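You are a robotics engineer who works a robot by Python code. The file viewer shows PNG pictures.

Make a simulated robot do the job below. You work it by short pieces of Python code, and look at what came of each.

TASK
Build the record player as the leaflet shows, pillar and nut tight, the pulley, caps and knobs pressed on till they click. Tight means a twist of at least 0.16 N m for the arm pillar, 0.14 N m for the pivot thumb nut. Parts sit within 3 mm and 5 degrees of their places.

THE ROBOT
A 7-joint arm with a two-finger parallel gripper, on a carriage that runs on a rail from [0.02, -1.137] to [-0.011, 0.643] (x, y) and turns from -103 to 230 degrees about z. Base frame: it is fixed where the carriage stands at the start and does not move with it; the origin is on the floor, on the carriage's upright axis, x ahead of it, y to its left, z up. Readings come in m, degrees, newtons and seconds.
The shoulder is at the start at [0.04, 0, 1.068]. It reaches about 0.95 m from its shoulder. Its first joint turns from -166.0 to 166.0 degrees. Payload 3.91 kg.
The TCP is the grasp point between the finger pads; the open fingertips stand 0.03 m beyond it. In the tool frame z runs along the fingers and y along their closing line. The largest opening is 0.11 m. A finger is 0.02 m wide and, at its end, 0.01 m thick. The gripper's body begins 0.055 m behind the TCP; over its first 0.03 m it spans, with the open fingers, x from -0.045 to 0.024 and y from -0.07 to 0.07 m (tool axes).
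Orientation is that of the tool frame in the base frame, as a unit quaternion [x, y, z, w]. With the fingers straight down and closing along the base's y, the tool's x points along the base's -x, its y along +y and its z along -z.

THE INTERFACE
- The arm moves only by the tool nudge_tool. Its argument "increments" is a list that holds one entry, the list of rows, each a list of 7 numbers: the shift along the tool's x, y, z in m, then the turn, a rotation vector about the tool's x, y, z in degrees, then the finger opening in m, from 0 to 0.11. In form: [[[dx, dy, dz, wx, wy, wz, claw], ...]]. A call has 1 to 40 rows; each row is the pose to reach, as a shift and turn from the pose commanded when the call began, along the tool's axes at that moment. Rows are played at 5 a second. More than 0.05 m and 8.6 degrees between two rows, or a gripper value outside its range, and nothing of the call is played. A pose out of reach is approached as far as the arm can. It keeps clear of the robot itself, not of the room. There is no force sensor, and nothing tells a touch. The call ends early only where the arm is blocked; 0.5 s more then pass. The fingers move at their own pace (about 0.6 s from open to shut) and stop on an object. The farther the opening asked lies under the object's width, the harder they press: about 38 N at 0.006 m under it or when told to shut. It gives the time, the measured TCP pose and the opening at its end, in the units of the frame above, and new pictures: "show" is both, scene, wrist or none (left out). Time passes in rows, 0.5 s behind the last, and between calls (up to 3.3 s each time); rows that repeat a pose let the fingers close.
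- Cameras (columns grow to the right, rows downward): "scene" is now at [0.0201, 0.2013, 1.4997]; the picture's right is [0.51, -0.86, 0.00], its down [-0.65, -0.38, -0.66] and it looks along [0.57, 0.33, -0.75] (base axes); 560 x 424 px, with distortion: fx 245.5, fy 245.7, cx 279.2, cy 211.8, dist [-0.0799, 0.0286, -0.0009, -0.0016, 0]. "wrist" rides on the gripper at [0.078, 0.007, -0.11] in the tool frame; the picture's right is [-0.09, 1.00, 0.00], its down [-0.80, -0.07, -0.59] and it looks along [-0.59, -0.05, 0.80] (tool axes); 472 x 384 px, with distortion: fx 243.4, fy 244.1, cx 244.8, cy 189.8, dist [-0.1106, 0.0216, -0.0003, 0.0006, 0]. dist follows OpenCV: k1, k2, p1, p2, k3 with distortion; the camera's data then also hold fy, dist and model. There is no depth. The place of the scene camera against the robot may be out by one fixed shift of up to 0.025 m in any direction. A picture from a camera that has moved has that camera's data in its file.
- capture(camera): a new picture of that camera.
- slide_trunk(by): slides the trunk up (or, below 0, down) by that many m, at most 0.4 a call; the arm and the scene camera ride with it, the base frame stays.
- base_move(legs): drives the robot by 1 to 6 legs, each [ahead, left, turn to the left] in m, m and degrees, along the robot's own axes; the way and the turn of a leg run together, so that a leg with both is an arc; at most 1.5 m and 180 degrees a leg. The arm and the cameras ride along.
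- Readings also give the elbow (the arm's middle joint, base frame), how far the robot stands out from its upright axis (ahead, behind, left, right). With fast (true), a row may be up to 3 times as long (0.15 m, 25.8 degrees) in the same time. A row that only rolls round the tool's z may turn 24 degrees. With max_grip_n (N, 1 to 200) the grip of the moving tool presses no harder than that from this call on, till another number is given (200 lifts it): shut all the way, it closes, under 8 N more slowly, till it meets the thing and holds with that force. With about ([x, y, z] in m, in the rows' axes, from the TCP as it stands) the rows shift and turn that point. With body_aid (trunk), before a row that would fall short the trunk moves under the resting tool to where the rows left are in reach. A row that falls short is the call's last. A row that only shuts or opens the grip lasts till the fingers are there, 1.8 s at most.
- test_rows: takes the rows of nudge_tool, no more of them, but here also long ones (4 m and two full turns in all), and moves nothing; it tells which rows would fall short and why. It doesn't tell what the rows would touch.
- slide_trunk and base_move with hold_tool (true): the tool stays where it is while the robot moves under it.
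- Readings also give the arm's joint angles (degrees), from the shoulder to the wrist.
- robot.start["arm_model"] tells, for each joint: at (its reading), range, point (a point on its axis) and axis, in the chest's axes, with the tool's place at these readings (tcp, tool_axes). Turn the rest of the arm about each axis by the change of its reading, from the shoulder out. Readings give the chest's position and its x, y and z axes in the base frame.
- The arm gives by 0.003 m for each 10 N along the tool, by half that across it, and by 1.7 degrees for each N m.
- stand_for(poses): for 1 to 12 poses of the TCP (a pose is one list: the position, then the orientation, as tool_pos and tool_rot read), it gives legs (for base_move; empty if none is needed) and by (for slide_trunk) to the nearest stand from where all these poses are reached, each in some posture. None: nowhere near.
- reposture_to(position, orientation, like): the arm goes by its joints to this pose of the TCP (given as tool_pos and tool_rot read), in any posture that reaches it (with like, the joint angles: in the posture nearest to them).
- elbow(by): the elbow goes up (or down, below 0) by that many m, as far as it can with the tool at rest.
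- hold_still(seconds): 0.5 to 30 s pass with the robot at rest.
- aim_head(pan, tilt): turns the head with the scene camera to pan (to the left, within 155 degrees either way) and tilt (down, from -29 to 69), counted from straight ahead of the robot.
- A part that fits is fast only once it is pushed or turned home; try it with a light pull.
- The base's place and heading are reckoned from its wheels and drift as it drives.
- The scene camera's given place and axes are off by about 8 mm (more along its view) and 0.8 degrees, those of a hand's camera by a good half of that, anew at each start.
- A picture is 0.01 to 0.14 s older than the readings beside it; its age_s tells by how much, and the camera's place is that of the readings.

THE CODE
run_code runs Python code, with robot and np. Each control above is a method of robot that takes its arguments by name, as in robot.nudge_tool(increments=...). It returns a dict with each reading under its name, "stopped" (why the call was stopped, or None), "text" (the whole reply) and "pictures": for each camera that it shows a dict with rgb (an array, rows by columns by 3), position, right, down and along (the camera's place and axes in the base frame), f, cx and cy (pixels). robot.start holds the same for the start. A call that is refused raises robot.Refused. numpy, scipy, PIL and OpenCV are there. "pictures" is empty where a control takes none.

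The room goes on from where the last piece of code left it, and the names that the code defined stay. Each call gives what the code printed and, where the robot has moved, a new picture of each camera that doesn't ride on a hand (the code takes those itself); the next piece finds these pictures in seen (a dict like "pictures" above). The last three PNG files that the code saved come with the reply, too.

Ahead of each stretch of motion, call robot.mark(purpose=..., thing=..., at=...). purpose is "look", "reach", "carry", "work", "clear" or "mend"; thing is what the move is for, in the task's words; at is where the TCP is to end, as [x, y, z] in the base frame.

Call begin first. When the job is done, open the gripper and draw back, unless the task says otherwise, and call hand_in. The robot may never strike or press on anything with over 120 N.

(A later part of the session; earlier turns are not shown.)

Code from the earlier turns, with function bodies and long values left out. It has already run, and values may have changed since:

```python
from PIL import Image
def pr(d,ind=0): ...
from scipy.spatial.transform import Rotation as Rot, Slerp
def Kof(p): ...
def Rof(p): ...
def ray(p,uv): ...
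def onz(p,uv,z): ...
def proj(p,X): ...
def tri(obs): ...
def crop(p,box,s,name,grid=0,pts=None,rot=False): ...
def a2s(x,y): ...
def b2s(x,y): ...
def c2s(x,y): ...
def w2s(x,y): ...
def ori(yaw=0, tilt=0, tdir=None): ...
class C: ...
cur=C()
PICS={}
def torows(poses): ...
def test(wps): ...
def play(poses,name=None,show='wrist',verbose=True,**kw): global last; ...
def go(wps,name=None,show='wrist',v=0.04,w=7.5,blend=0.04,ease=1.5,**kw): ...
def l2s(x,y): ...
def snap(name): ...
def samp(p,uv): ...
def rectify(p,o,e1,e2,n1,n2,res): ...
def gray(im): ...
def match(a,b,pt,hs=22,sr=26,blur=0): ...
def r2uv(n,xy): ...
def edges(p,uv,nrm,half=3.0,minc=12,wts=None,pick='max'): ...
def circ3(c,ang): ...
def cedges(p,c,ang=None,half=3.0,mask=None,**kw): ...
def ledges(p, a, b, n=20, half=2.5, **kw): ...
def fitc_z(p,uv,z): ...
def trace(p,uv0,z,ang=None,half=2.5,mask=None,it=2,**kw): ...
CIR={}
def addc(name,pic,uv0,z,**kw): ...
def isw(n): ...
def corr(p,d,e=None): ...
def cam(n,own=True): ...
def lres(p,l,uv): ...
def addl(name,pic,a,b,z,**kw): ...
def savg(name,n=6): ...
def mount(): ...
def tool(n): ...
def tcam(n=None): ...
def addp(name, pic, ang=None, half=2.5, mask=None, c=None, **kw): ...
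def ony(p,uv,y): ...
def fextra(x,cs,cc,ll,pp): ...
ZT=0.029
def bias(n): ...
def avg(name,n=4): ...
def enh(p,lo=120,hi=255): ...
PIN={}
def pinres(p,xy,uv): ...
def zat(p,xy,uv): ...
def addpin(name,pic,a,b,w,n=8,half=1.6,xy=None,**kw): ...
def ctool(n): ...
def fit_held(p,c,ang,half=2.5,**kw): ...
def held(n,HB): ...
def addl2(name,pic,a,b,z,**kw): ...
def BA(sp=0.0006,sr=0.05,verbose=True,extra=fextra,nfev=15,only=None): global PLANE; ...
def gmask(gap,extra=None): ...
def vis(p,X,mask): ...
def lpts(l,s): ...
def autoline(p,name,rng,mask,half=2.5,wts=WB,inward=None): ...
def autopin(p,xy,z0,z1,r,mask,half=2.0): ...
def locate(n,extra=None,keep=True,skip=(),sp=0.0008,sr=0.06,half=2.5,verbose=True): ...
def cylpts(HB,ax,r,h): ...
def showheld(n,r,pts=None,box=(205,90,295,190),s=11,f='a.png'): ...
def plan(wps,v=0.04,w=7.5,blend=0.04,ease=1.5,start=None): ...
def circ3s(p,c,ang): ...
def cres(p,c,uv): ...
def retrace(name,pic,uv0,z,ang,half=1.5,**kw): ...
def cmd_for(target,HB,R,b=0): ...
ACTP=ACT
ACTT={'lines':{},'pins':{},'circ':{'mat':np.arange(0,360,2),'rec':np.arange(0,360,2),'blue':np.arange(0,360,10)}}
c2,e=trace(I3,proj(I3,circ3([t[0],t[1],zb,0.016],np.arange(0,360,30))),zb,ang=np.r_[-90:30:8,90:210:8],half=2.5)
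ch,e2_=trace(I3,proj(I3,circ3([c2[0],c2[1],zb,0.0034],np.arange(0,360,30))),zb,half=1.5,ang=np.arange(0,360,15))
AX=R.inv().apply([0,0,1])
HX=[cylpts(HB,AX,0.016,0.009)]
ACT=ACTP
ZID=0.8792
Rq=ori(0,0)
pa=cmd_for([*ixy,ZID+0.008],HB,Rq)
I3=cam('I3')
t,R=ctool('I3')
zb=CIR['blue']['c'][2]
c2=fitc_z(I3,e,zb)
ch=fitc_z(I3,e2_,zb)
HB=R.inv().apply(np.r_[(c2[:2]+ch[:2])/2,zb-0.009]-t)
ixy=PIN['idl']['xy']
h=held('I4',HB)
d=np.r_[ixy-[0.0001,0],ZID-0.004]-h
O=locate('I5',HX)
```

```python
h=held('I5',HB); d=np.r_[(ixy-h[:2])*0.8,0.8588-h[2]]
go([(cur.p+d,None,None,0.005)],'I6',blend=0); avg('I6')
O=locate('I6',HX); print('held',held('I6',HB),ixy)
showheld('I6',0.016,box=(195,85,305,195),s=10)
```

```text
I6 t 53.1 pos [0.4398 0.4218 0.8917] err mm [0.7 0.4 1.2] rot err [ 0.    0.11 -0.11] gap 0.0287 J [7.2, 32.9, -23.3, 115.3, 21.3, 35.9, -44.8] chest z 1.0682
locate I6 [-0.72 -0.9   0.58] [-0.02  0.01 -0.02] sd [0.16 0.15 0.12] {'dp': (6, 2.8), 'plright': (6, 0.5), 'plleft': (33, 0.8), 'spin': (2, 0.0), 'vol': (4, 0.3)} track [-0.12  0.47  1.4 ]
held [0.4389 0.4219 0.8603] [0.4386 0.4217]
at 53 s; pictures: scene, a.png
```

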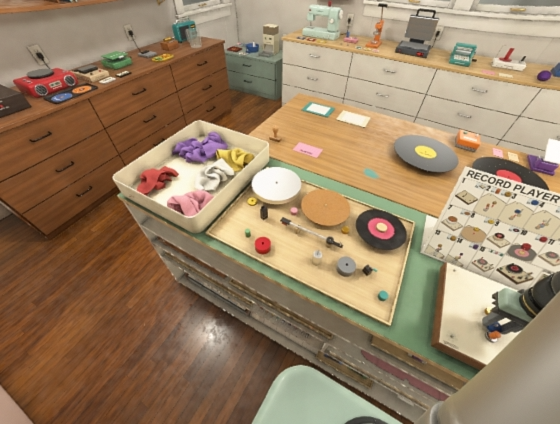

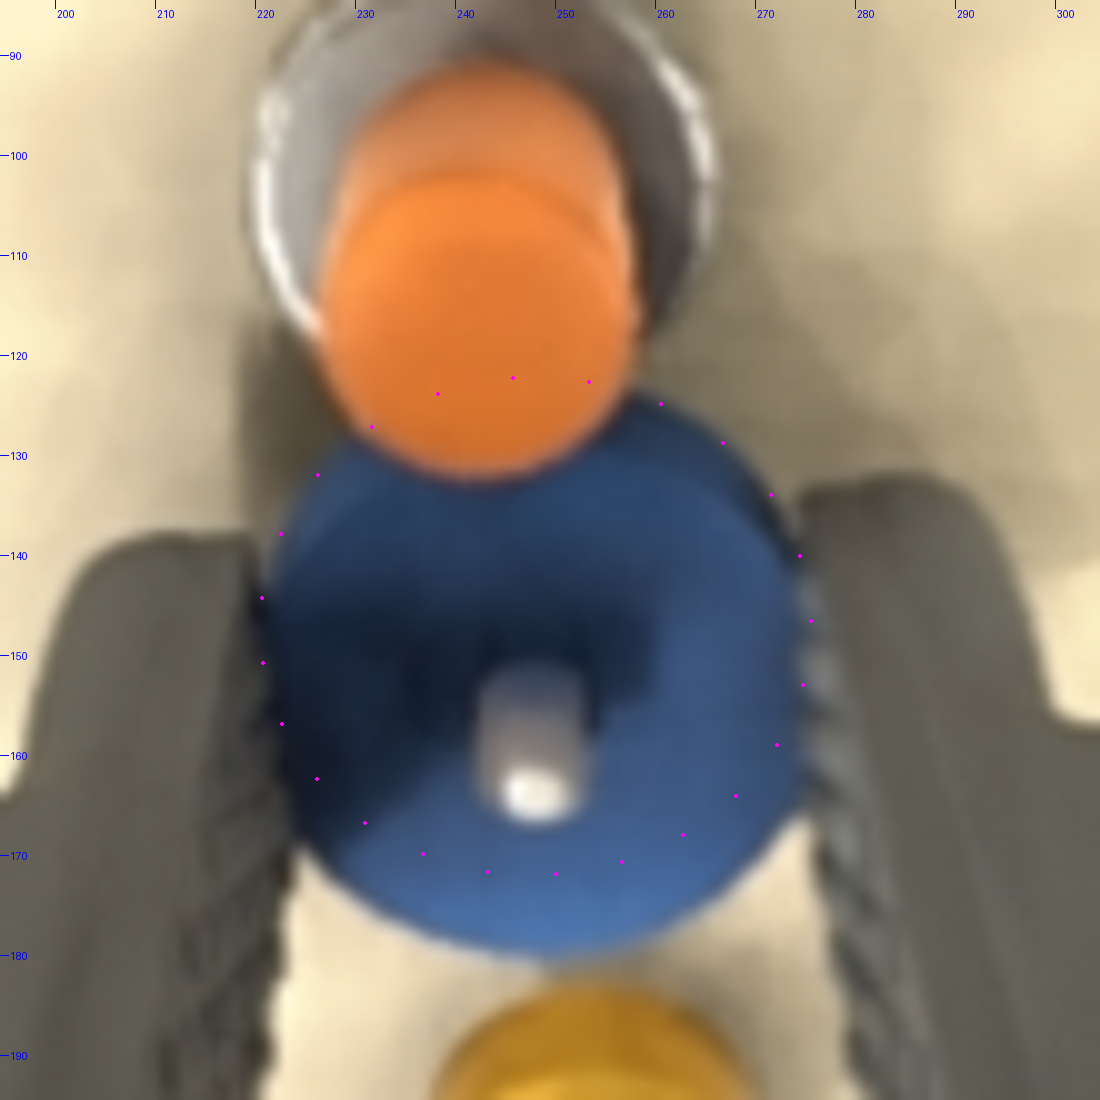

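```python
robot.mark(purpose='clear',thing='idler wheel',at=list(cur.p+[0,0,0.07]))
play([(cur.p+[0,0,0.001],cur.R,0.044)],show='none',verbose=False)
robot.mark(purpose='reach',thing='idler cap',at=[0.665,1.053,0.837])
wp=[(cur.p+[0,0,0.075],None,None,0.025),([0.50,0.75,0.975],ori(-5,5),0.024),([0.575,1.07,0.955],ori(-8,10),None)]
test(wp[2:])
go(wp,'C1',blend=0.03,v=0.045); avg('C1')
ACTT['circ']={'mat':np.arange(0,360,2),'platter':np.arange(0,360,2)}; ACT=ACTT; O=locate('C1',half=3)
crop(PICS['C1'],(0,0,472,250),4,'a.png',grid=20,pts=np.vstack([o[2] for o in O]))
```

```text
every row is in reach
C1 t 58.0 pos [0.5746 1.0731 0.955 ] err mm [-0.4  3.1  0. ] rot err [-0.21  0.24  0.04] gap 0.0235 J [-52.2, 56.5, -22.7, 57.3, 12.9, 62.1, 42.6] chest z 1.0685
locate C1 [ 0.25 -0.6  -0.62] [ 0.03 -0.08 -0.18] sd [0.19 0.18 0.18] {'dp': (6, 12.2), 'mat': (123, 7.4), 'platter': (101, 6.9)} track [-0.78  1.29 -2.26]
at 58 s; pictures: scene, a.png
```

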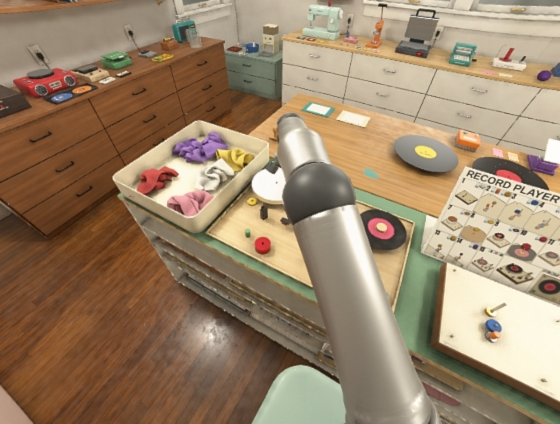

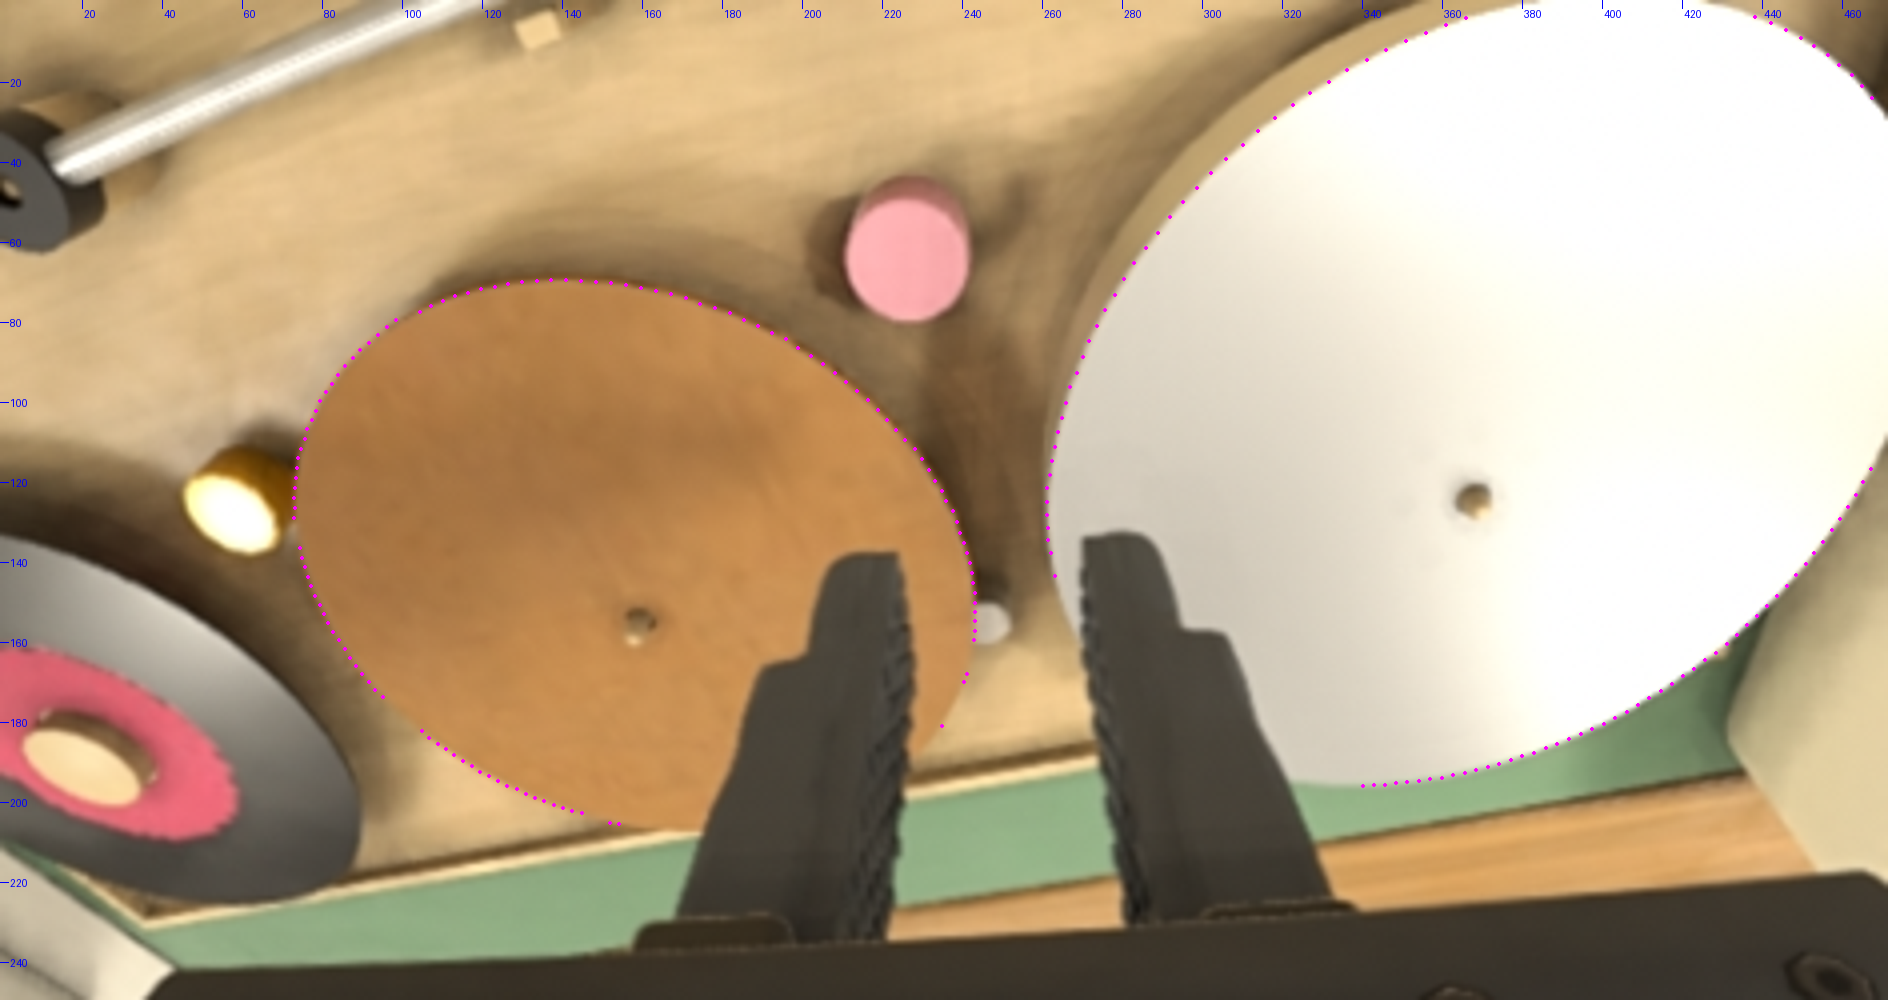

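```python
def mosaic(items,s,name):
    ims=[]
    for n,box in items:
        crop(PICS[n],box,s,'tmp.bmp',grid=5); ims.append(np.array(Image.open('tmp.bmp')))
    H=max(i.shape[0] for i in ims); Image.fromarray(np.hstack([np.pad(i,((0,H-i.shape[0]),(0,6),(0,0))) for i in ims])).save(name)
mosaic([('C1',(232,138,260,166)),('C1',(354,110,382,138)),('C1',(145,142,173,170))],20,'a.png')
mosaic([('P1',(262,70,290,98)),('P1',(377,142,405,170)),('T1',(262,91,290,119))],20,'b.png')
C1=cam('C1')
e_c=cedges(C1,fitc_z(C1,[(246,150),(252,155),(246,160.3),(250,151.5)],0.817),np.arange(-20,200,10),1.2)
CIR['cap']={'c':fitc_z(C1,e_c,0.817),'obs':{'C1':e_c}}; print(CIR['cap']['c'],len(e_c))
P1=cam('P1'); e_p=cedges(P1,fitc_z(P1,[(270,85.7),(275,87.5),(280,85.8),(283,82)],0.817),np.arange(20,130,8),1.2); CIR['cap']['obs']['P1']=e_p; print(len(e_p))
addp('pink','C1',ang=np.arange(0,360,10),c=[*onz(C1,(226.5,64.5),0.822),0.012],half=3)
addp('pink','P1',ang=np.arange(0,360,6),half=3)
addp('nut','C1',ang=np.arange(0,360,10),c=fitc_z(C1,[(45.5,124),(53,118),(69,132),(62,137.5)],0.82),half=2)
BA(only=['C1','cap','pink','mat','platter','rec','P1'])
```

```text
[0.6654 1.051  0.817  0.0072] 22
14
pink C1 [0.5628 1.0573 0.822  0.0128] d mm [ 0.5 -0.3  0.   0.8] 32 0.15
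pink P1 [0.5619 1.0572 0.822  0.0136] d mm [-0.8 -0.1  0.   0.8] 12 0.1
nut C1 [0.5774 0.864  0.82   0.0121] d mm [ 0.3 -0.3  0.  -0.2] 34 0.15
it 3 cost 373 w mm [-2.1077  2.6536 18.8149] deg [-0.0422  0.1373 -0.1895]
  dp C1 [-0.02 -0.23 -0.02] [ 0.03 -0.05 -0.01]
  dp P1 [-0.23 -0.33  0.37] [-0.01 -0.01 -0.01]
  c mat [0.6319 0.9641 0.8304 0.09  ] [0.3 0.2 0.5 0.1]
  c rec [0.635  0.7568 0.8301 0.087  0.0004] [0.4 0.3 0.6 0.2 0.5]
  c platter [0.6284 1.1709 0.8514 0.0952] [0.4 0.5 0.5 0.2]
  c cap [0.6653 1.0516 0.8174 0.0072] [0.4 0.4 0.6 0.2]
  c pink [0.5624 1.0577 0.8226 0.0128] [0.3 0.3 0.6 0.1]
big {'teal_M1': 12, 'platter_T1': 14}
at 58 s; pictures: a.png, b.png
```

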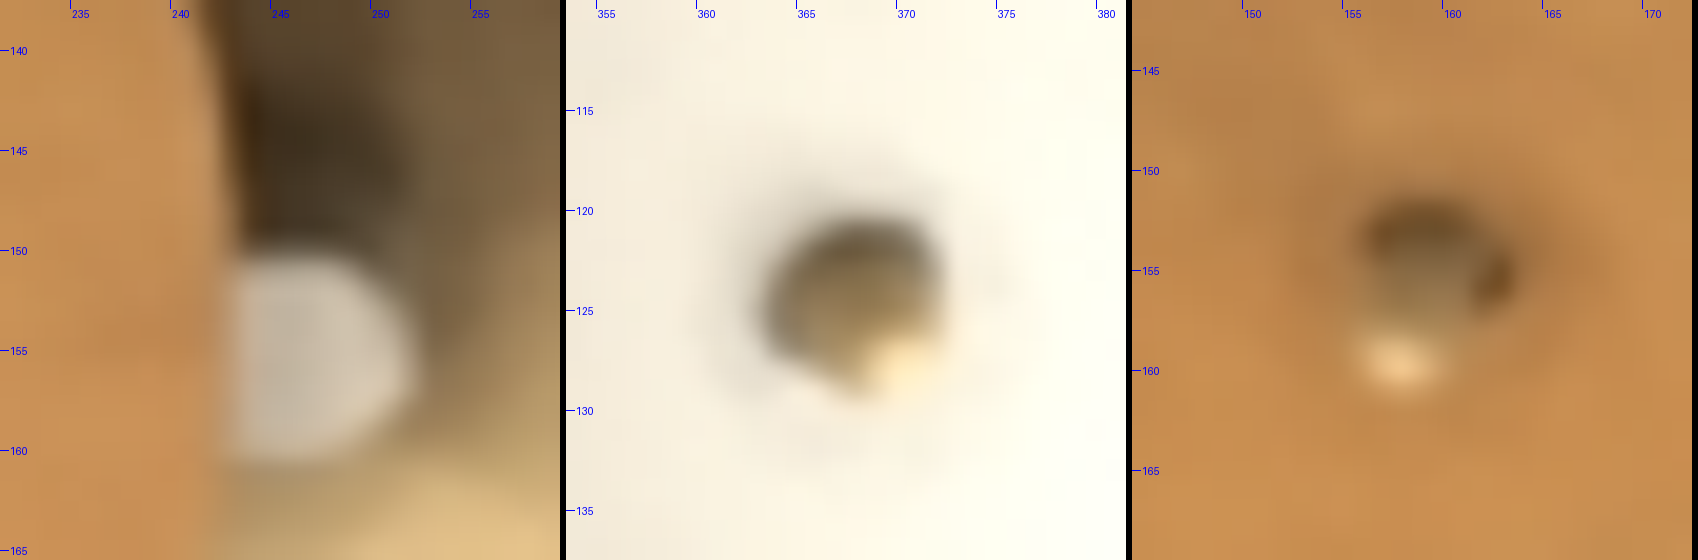

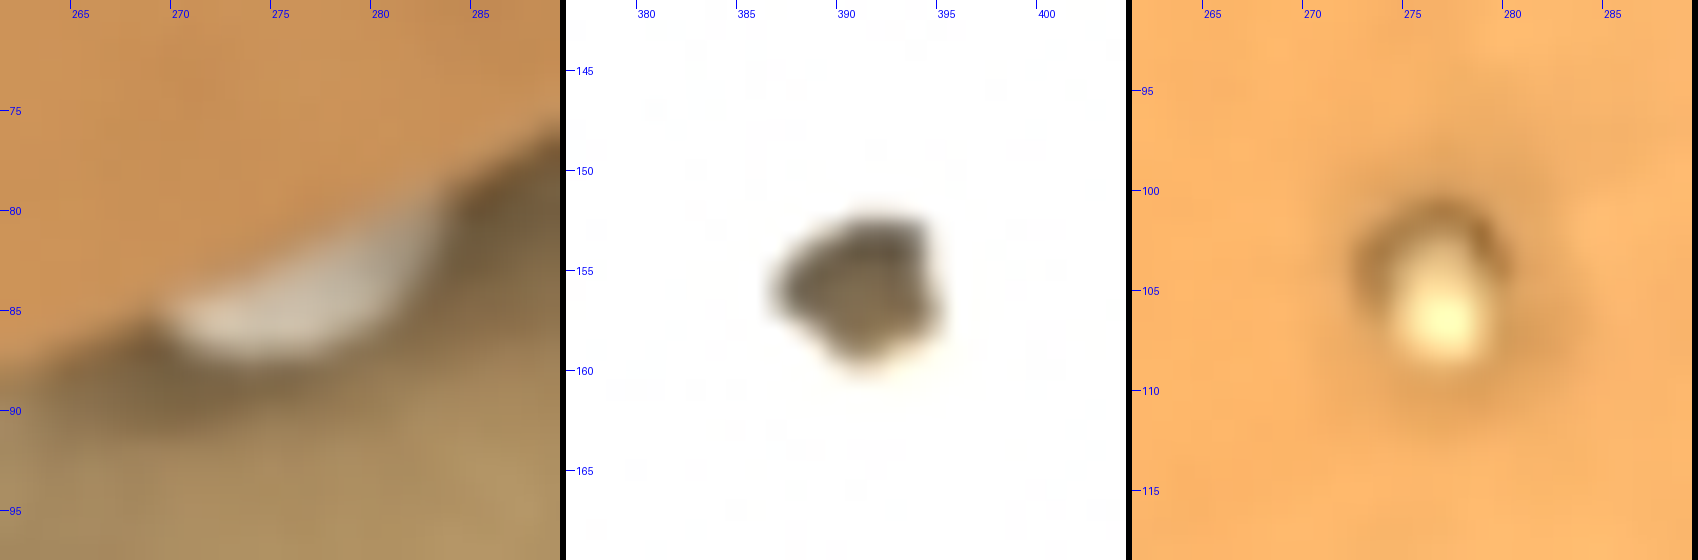

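```python
def fingerpts(gap,step=0.001):
    P=[]
    for s in(-1,1):
        for z in np.arange(-0.055,0.0291,step):
            th=0.0108 if z>0.0 else 0.016
            if z>0.024: th=0.0108-(0.005-np.sqrt(max(0.005**2-(z-0.024)**2,0)))
            for x in np.linspace(-0.01,0.01,5):
                for y in (0,th/2,th): P.append((x,s*(gap/2+y),z))
    return np.array(P)
def dcyl(X,c,z0,z1):
    r=np.hypot(X[:,0]-c[0],X[:,1]-c[1])-c[3]; h=np.maximum(z0-X[:,2],X[:,2]-z1)
    return np.where((r>0)&(h>0),np.hypot(r,h),np.maximum(r,h))
cm,cp_,cc=CIR['mat']['c'],CIR['platter']['c'],CIR['cap']['c']
def uv_(a): return np.array([np.cos(np.radians(a)),np.sin(np.radians(a)),0])
def capgrasp(phi,beta,gap,clr=0.0006,zlow=0.8068):
    R=ori(phi,beta); F=R.apply(fingerpts(gap,0.0005)); Fc=R.apply(fingerpts(0.014,0.0005)); z=zlow-F[:,2].min()
    base=np.array([cc[0],cc[1],z])-R.apply([0,0,ZT])*[1,1,0]
    for s in np.arange(0,0.02,0.0001):
        p=base+s*uv_(phi)
        if min(dcyl(F+p,cm,0.827,0.8304).min(),dcyl(Fc+p,cm,0.827,0.8304).min())>clr: break
    ov=[0.01-R.inv().apply(np.array([cc[0],cc[1],zz])-p)[0] for zz in (0.8174,0.808)]
    wr=p-R.apply([0,0,0.205]); return p,R,np.round(np.array(ov)*1e3,1),round(dcyl(F+p,cp_,0.83,0.8514).min()*1e3,1),round(np.linalg.norm(wr-[0.0291,0.628,1.067]),4)
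for phi in (60,65,69,73):
    for beta in (8,9,10,12):
        p,R,ov,cl,re=capgrasp(phi,beta,0.02); print(phi,beta,p,ov,cl,re)
for beta in (8,9,10):
    p,R,ov,cl,re=capgrasp(67,beta,0.02); print(beta,re,end=' '); test([(p+[0,0,0.03],R,0.02),(p,R,0.02)])
P2=cam('P2'); 
for z in (0.8355,0.8335,0.8315,0.8275): print(z,np.round(cres(P2,np.r_[cp_[:2],z,cp_[3]],np.array([(323,199),(360,153),(410,119),(465,93)])),1), np.round(cres(cam('P1'),np.r_[cp_[:2],z,cp_[3]],np.array([(296,125),(330,80),(380,49),(430,41)])),1))
```

```text
60 8 [0.669  1.058  0.8369] [-0.  -1.3] -1.0 0.7459
60 9 [0.6689 1.0579 0.837 ] [-0.2 -1.7] -0.9 0.7427
60 10 [0.6689 1.0578 0.8371] [-0.5 -2.1] -0.8 0.7395
60 12 [0.6688 1.0576 0.8372] [-0.8 -2.8] -0.5 0.7331
65 8 [0.668  1.0574 0.8369] [ 1.  -0.3] 0.6 0.746
65 9 [0.668  1.0573 0.837 ] [ 0.7 -0.7] 0.7 0.7429
65 10 [0.6679 1.0572 0.8371] [ 0.5 -1.1] 0.8 0.7399
65 12 [0.6678 1.057  0.8372] [ 0.  -1.9] 1.0 0.7339
69 8 [0.6674 1.0571 0.8369] [1.5 0.2] 1.9 0.7465
69 9 [0.6674 1.057  0.837 ] [ 1.2 -0.2] 2.0 0.7435
69 10 [0.6673 1.0569 0.8371] [ 1.  -0.6] 2.1 0.7407
69 12 [0.6673 1.0567 0.8372] [ 0.5 -1.4] 2.3 0.7349
73 8 [0.6672 1.0577 0.8369] [ 1.  -0.3] 2.5 0.7478
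73 9 [0.6671 1.0576 0.837 ] [ 0.7 -0.7] 2.6 0.7451
73 10 [0.6671 1.0575 0.8371] [ 0.5 -1.1] 2.7 0.7423
73 12 [0.6671 1.0573 0.8372] [ 0.  -1.9] 2.9 0.7369
8 0.7462 would fall short: row 1, 2 (row 1: the arm is stretched; short by 0.003 m and 1.0 degrees; no clear posture reaches the last pose from here; it does with the tool turned by [28.0, -12.0, 0.0] degrees about the base axes; with body_aid the robot looks for a place from which the rows are in reach)
9 0.7433 every row is in reach
10 0.7403 every row is in reach
0.8355 [-3.8 -8.8 -8.6 -7.4] [ 0.1 -1.9 -3.7 -2.2]
0.8335 [-1.8 -5.7 -5.1 -3.8] [ 1.  -0.5 -2.3 -1.1]
0.8315 [ 0.2 -2.7 -1.7 -0.3] [ 1.8  0.9 -0.9 -0.1]
0.8275 [3.9 3.  4.9 6.5] [3.5 3.5 1.9 1.9]
at 58 s; pictures: scene
```

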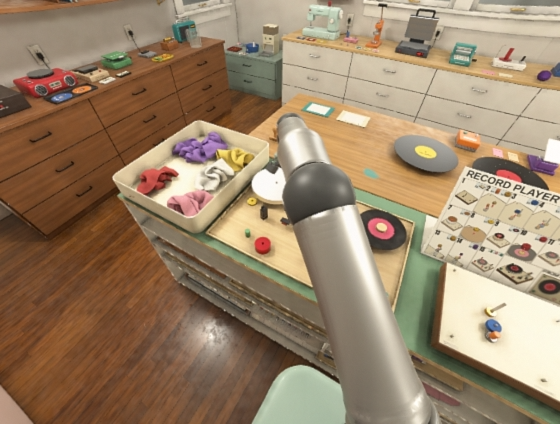

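```python
pc,Rc,ov,cl,re=capgrasp(70,11,0.019,clr=0.0007); pc=pc+0.0005*uv_(-20); print(pc,ov,cl,re); zc=Rc.apply([0,0,1])
b=np.array([-0.0008,0.0013,-0.001])
go([(pc-zc*0.09,Rc,0.019),(pc-zc*0.052-b,Rc,0.019,0.015)],'C2',blend=0.015); avg('C2')
ACTT['circ']={'mat':np.arange(0,360,2),'platter':np.arange(0,360,2)}; O=locate('C2',half=3)
def clear(n,gap):
    t,R=ctool(n); F=R.apply(fingerpts(gap,0.0005))+t
    return t,R,round(dcyl(F,CIR['mat']['c'],0.827,0.8304).min()*1e3,1),round(dcyl(F,CIR['platter']['c'],0.83,0.8514).min()*1e3,1)
t,R=ctool('C2'); print('off line (tool axes) mm',Rc.inv().apply(t-pc)*1e3,'rot',np.degrees((R*Rc.inv()).as_rotvec()))
C2=cam('C2'); crop(C2,(0,0,472,250),4,'a.png',grid=20,pts=np.vstack([o[2] for o in O]+[proj(C2,circ3(cc,np.arange(0,360,20)))]))
```

```text
[0.6678 1.0568 0.8372] [ 0.6 -1.2] 2.5 0.7383
C2 t 61.3 pos [0.6646 1.0469 0.8886] err mm [-0.6  0.7 -0.6] rot err [-0.1   0.15 -0.02] gap 0.0188 J [-31.5, 72.7, 1.3, 32.0, 6.0, 67.0, -40.4] chest z 1.0685
locate C2 [0.01 0.42 1.14] [0.05 0.01 0.04] sd [0.11 0.21 0.24] {'dp': (6, 3.5), 'mat': (62, 11.7), 'platter': (65, 4.9)} track [ 0.15  0.96 -1.59]
off line (tool axes) mm [  0.1047  -1.0082 -51.4195] rot [-0.124   0.1975  0.0595]
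at 61 s; pictures: scene, a.png
```

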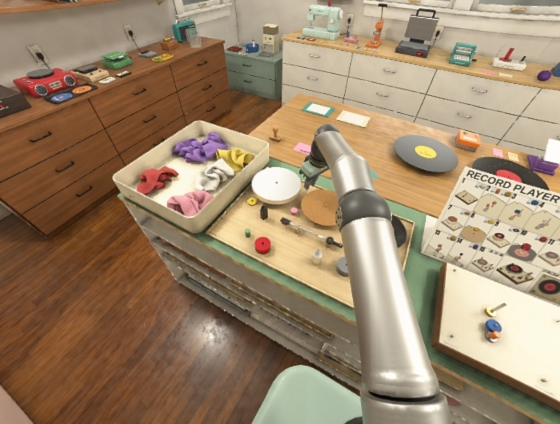

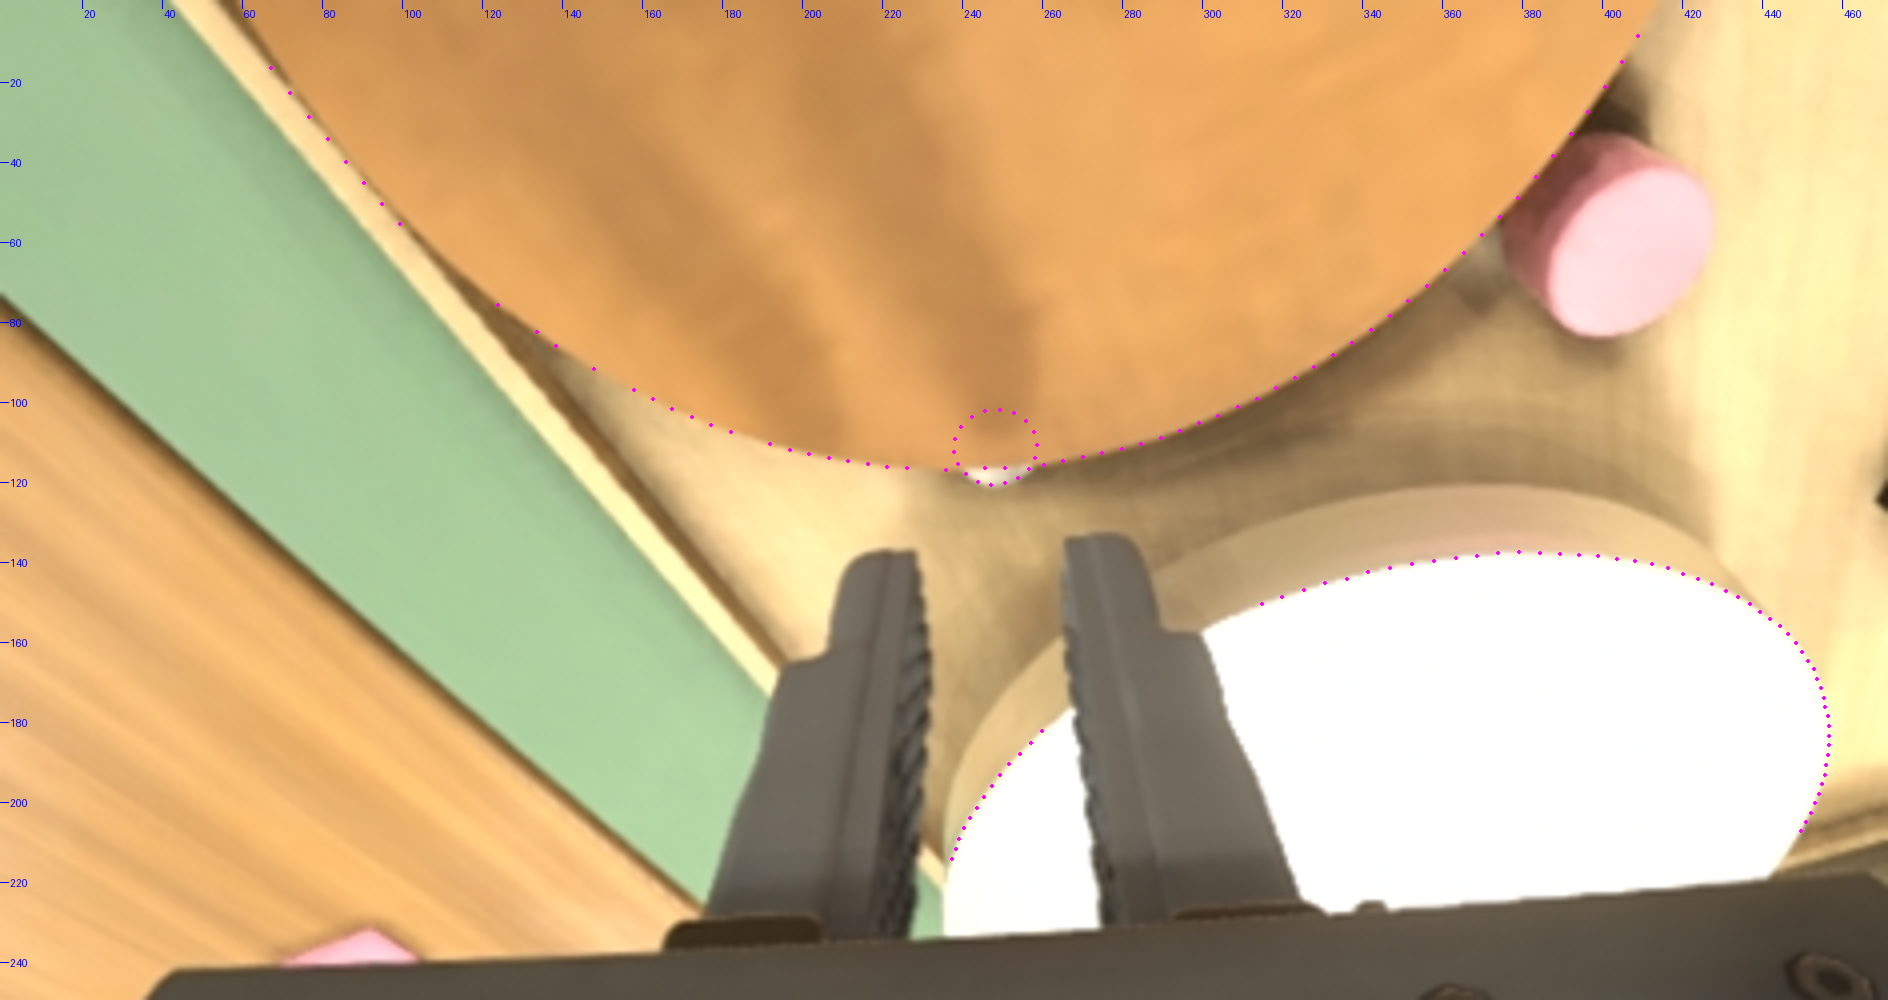

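```python
tgt=pc-zc*0.015+0.0009*uv_(70); d=tgt-t
go([(cur.p+d,None,None,0.008)],'C3'); avg('C3'); O=locate('C3',half=3)
t,R,a,b=clear('C3',0.019); print('off',Rc.inv().apply(t-pc)*1e3,'clear mat',a,'platter',b)
C3=cam('C3'); crop(C3,(170,90,340,230),8,'a.png',grid=10,pts=np.vstack([o[2] for o in O]+[proj(C3,circ3(cc,np.arange(0,360,20)))]))
```

```text
C3 t 63.0 pos [0.667  1.0549 0.8542] err mm [0.1 0.9 0.7] rot err [-0.09  0.15 -0.12] gap 0.0188 J [-32.0, 77.9, 1.4, 26.9, 5.9, 66.7, -40.0] chest z 1.0685
locate C3 [-0.51 -0.68  0.18] [-0.   -0.02  0.04] sd [0.11 0.23 0.21] {'dp': (6, 1.7), 'mat': (55, 1.9), 'platter': (25, 3.0)} track [ 0.08  0.24 -0.42]
off [ -0.4135  -0.1822 -16.1064] clear mat 1.2 platter 3.9
at 63 s; pictures: scene, a.png
```

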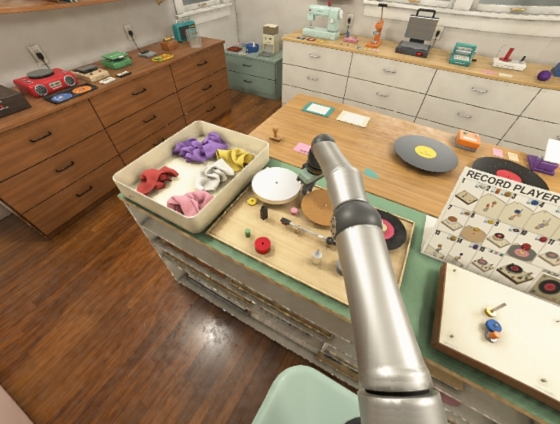

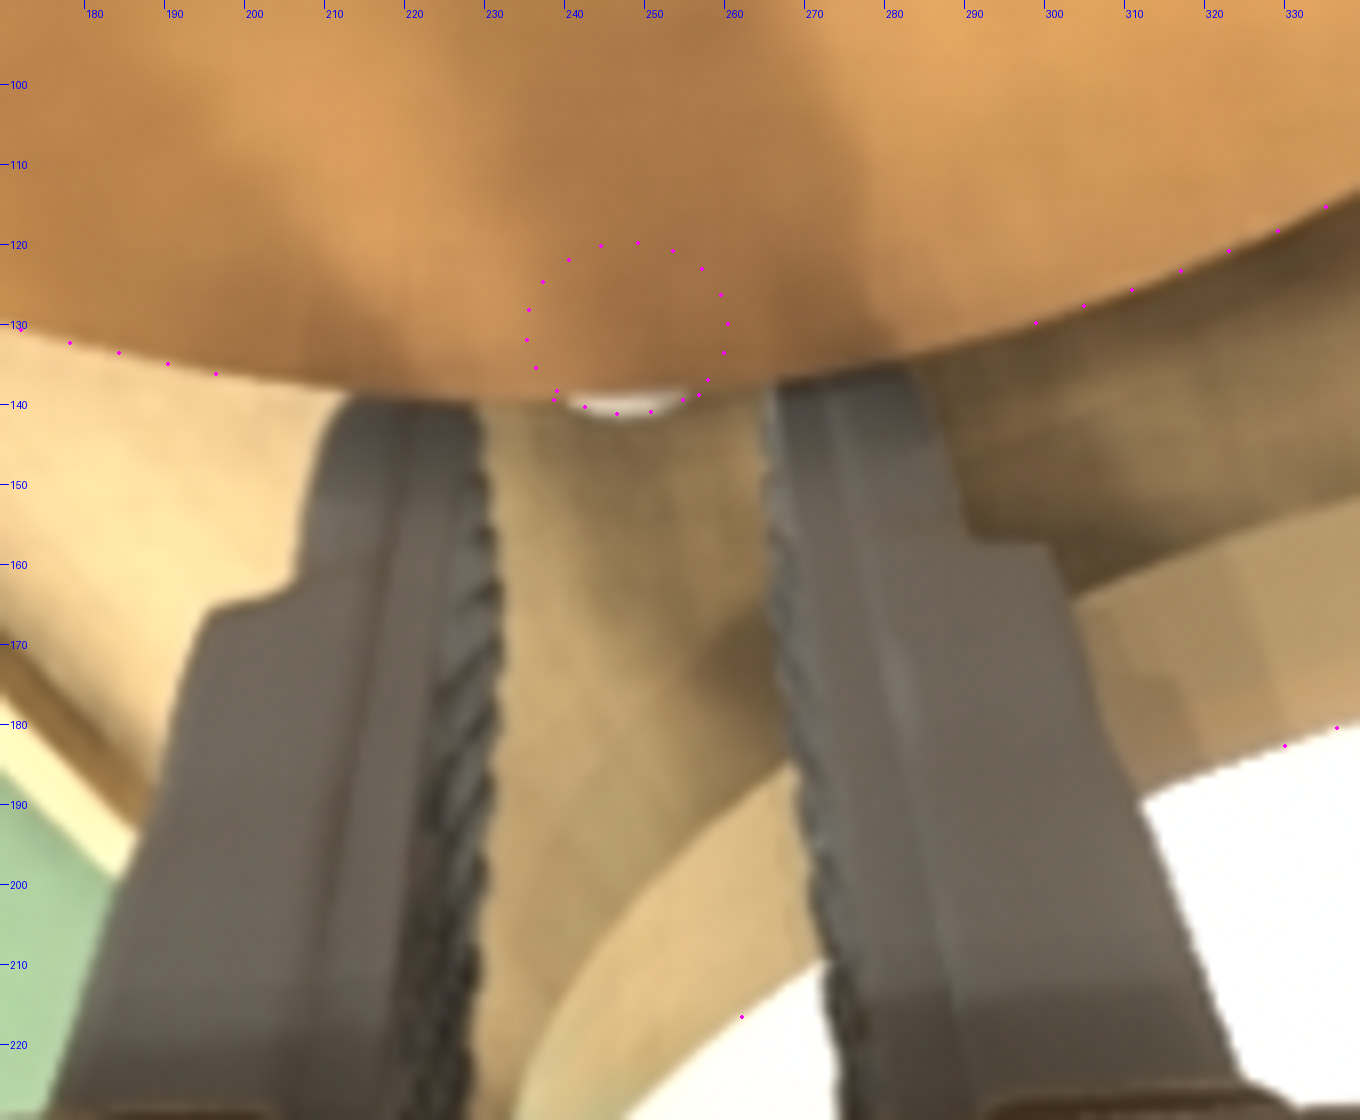

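```python
d=pc+0.0004*uv_(70)-t
go([(cur.p+d,None,None,0.006),(cur.p+d-0.0015*uv_(70),None,None,0.002)],'C4',blend=0); avg('C4'); O=locate('C4',half=3,keep=False)
t,R,a,b=clear('C4',0.019); print('off',Rc.inv().apply(t-pc)*1e3,'clear mat',a,'platter',b,'cap in tool',R.inv().apply(cc[:3]-t))
C4=cam('C4'); crop(C4,(170,90,340,230),8,'a.png',grid=10,pts=np.vstack([o[2] for o in O]+[proj(C4,circ3(cc,np.arange(0,360,20)))]))
```

```text
C4 t 64.1 pos [0.6668 1.0562 0.8379] err mm [-0.5  0.6  0.3] rot err [-0.09  0.15 -0.12] gap 0.0188 J [-32.1, 80.3, 1.4, 24.7, 5.8, 66.6, -39.9] chest z 1.0685
locate C4 [ 0.58 -0.44  0.53] [-0.01 -0.07  0.1 ] sd [0.15 0.25 0.21] {'dp': (6, 5.6), 'mat': (50, 3.2), 'platter': (19, 3.2)} track [ 0.16  0.46 -0.93]
off [ 0.9412 -0.0031  0.3316] clear mat -0.0 platter 3.5 cap in tool [0.0084 0.0005 0.018 ]
at 64 s; pictures: scene, a.png
```

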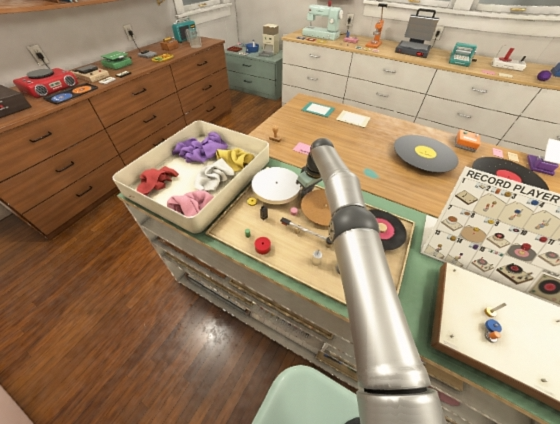

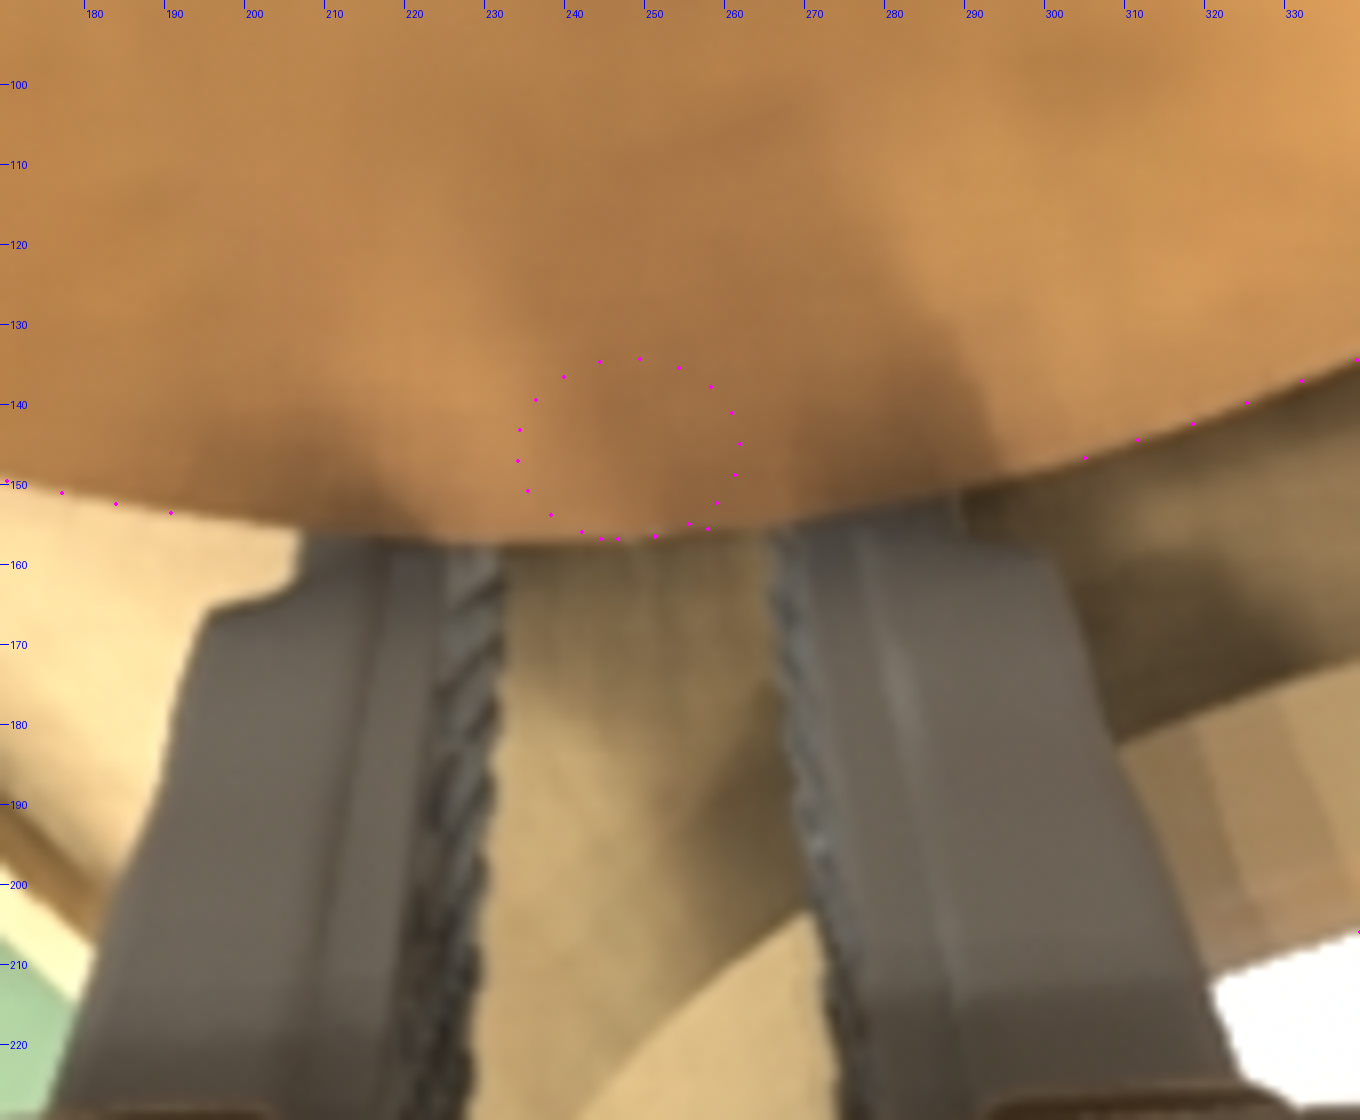

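```python
play([(cur.p,cur.R,0.0)],'C5',max_grip_n=12); avg('C5')
crop(PICS['C5'],(200,120,300,200),10,'a.png',grid=10)
```

```text
C5 t 64.9 pos [0.6675 1.0561 0.8364] err mm [ 0.2  0.5 -1.2] rot err [-0.09  0.15 -0.12] gap 0.0143 J [-32.1, 80.3, 1.4, 24.7, 5.8, 66.6, -40.0] chest z 1.0685
at 65 s; pictures: scene, a.png
```

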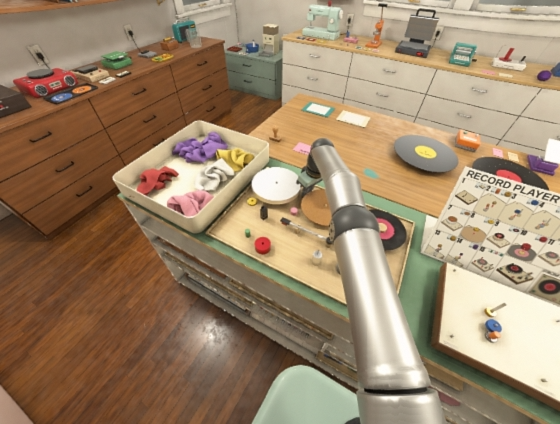

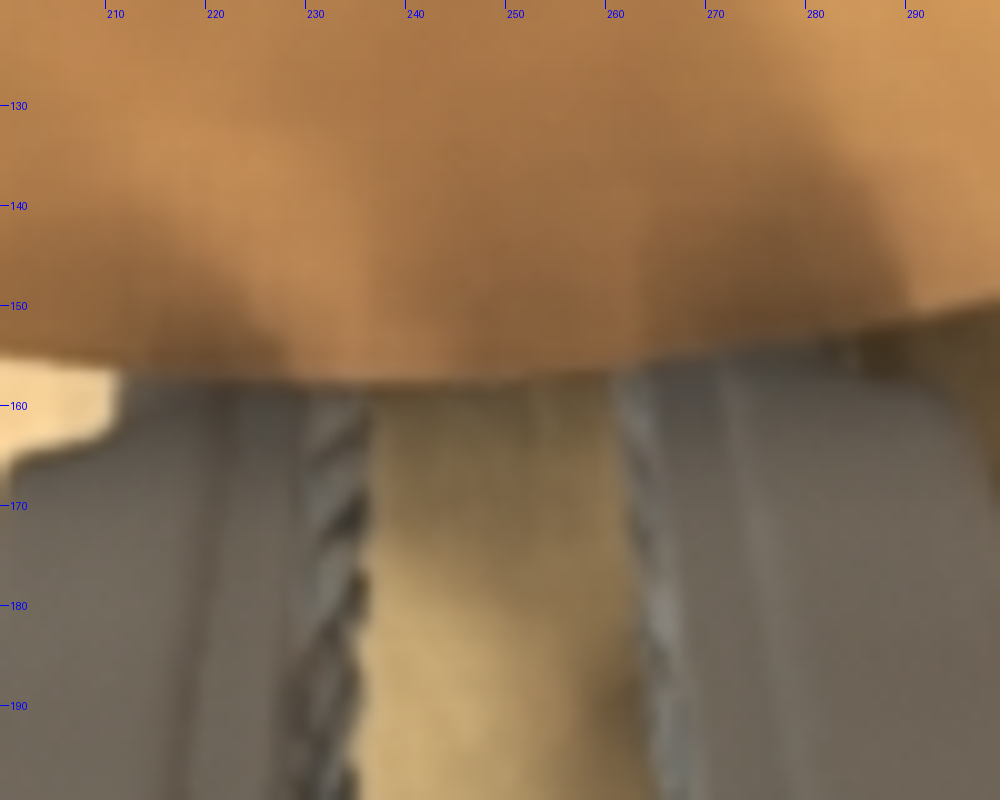

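```python
locate('C5',half=2,keep=False); t5,R5=ctool('C5')
CAPT=R5.inv().apply(cc[:3]-t5); CAPT[1]=0; AX=R5.inv().apply([0,0,1]); HB=CAPT-AX*0.012; HX=[cylpts(HB,AX,0.0072,0.012)]; print(HB,AX)
R2=ori(70,12.7); tipw=t5+R5.apply(CAPT)
def pose_for(ptop,R): return ptop-R.apply(CAPT)
path=[(pose_for(tipw+0.0035*uv_(50)+[0,0,0.002],ori(70,12)),ori(70,12)),(pose_for(tipw+0.0065*uv_(48)+[0,0,0.005],R2),R2),(pose_for(tipw+0.0075*uv_(45)+[0,0,0.03],R2),R2),(pose_for(tipw+0.002*uv_(45)+[0,0,0.06],R2),R2)]
prev=(t5,R5)
for p_,R_ in path:
    o_=[]
    for s in np.linspace(0,1,6):
        pp=prev[0]*(1-s)+p_*s; RR=Slerp([0,1],Rot.concatenate([prev[1],R_]))(s); X=RR.apply(np.vstack([fingerpts(0.0143),HX[0],HX[0][:18]+AX*0.006]))+pp
        o_.append((round(dcyl(X,cm,0.827,0.8304).min()*1e3,1),round(dcyl(X,cp_,0.83,0.8514).min()*1e3,1)))
    print([tuple(map(float,x)) for x in o_],round(np.linalg.norm(p_-R_.apply([0,0,0.205])-[0.0291,0.628,1.067]),4)); prev=(p_,R_)
b=t5-cur.p
robot.mark(purpose='carry',thing='idler cap',at=[0.437,0.422,0.90])
go([(path[0][0]-b,path[0][1],None,0.003),(path[1][0]-b,R2,None,0.003),(path[2][0]-b,R2,None,0.008),(path[3][0]-b,R2,None,0.02)],'C6',blend=0.002); avg('C6')
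O=locate('C6',HX,half=3,keep=False); p=cam('C6'); t,R=ctool('C6')
crop(p,(200,100,300,190),11,'a.png',grid=10,pts=proj(tcam(),HX[0]))
```

```text
locate C5 [ 0.78 -0.02 -0.23] [ 0.   -0.02  0.02] sd [0.13 0.23 0.19] {'dp': (6, 1.3), 'mat': (50, 2.8), 'platter': (20, 1.6)} track [ 0.66 -0.34 -0.78]
[ 0.0101 -0.      0.0301] [-0.1876  0.0006 -0.9822]
[(-0.6, 5.7), (-0.0, 5.4), (0.6, 5.0), (1.2, 4.7), (1.8, 4.3), (2.5, 4.0)] 0.7381
[(2.5, 4.0), (3.1, 3.7), (3.7, 3.4), (4.3, 3.2), (5.0, 2.9), (5.5, 2.6)] 0.7388
[(5.5, 2.6), (2.8, 2.1), (3.3, 1.3), (3.4, 1.2), (3.7, 1.2), (6.1, 1.2)] 0.7395
[(6.1, 1.2), (11.1, 1.6), (16.8, 3.7), (22.8, 9.0), (28.7, 14.5), (34.7, 20.4)] 0.7347
C6 t 67.2 pos [0.6685 1.0563 0.8972] err mm [ 0.  -0.1 -0.5] rot err [-0.2  -0.2  -0.03] gap 0.0143 J [-31.7, 73.1, 2.1, 30.1, 6.0, 66.8, -40.1] chest z 1.0685
locate C6 [ 0.91 -0.47  0.02] [-0.01 -0.01  0.02] sd [0.12 0.19 0.24] {'dp': (6, 1.8), 'mat': (57, 1.5), 'platter': (69, 3.6)} track [-0.29 -0.03 -1.9 ]
at 67 s; pictures: scene, a.png
```

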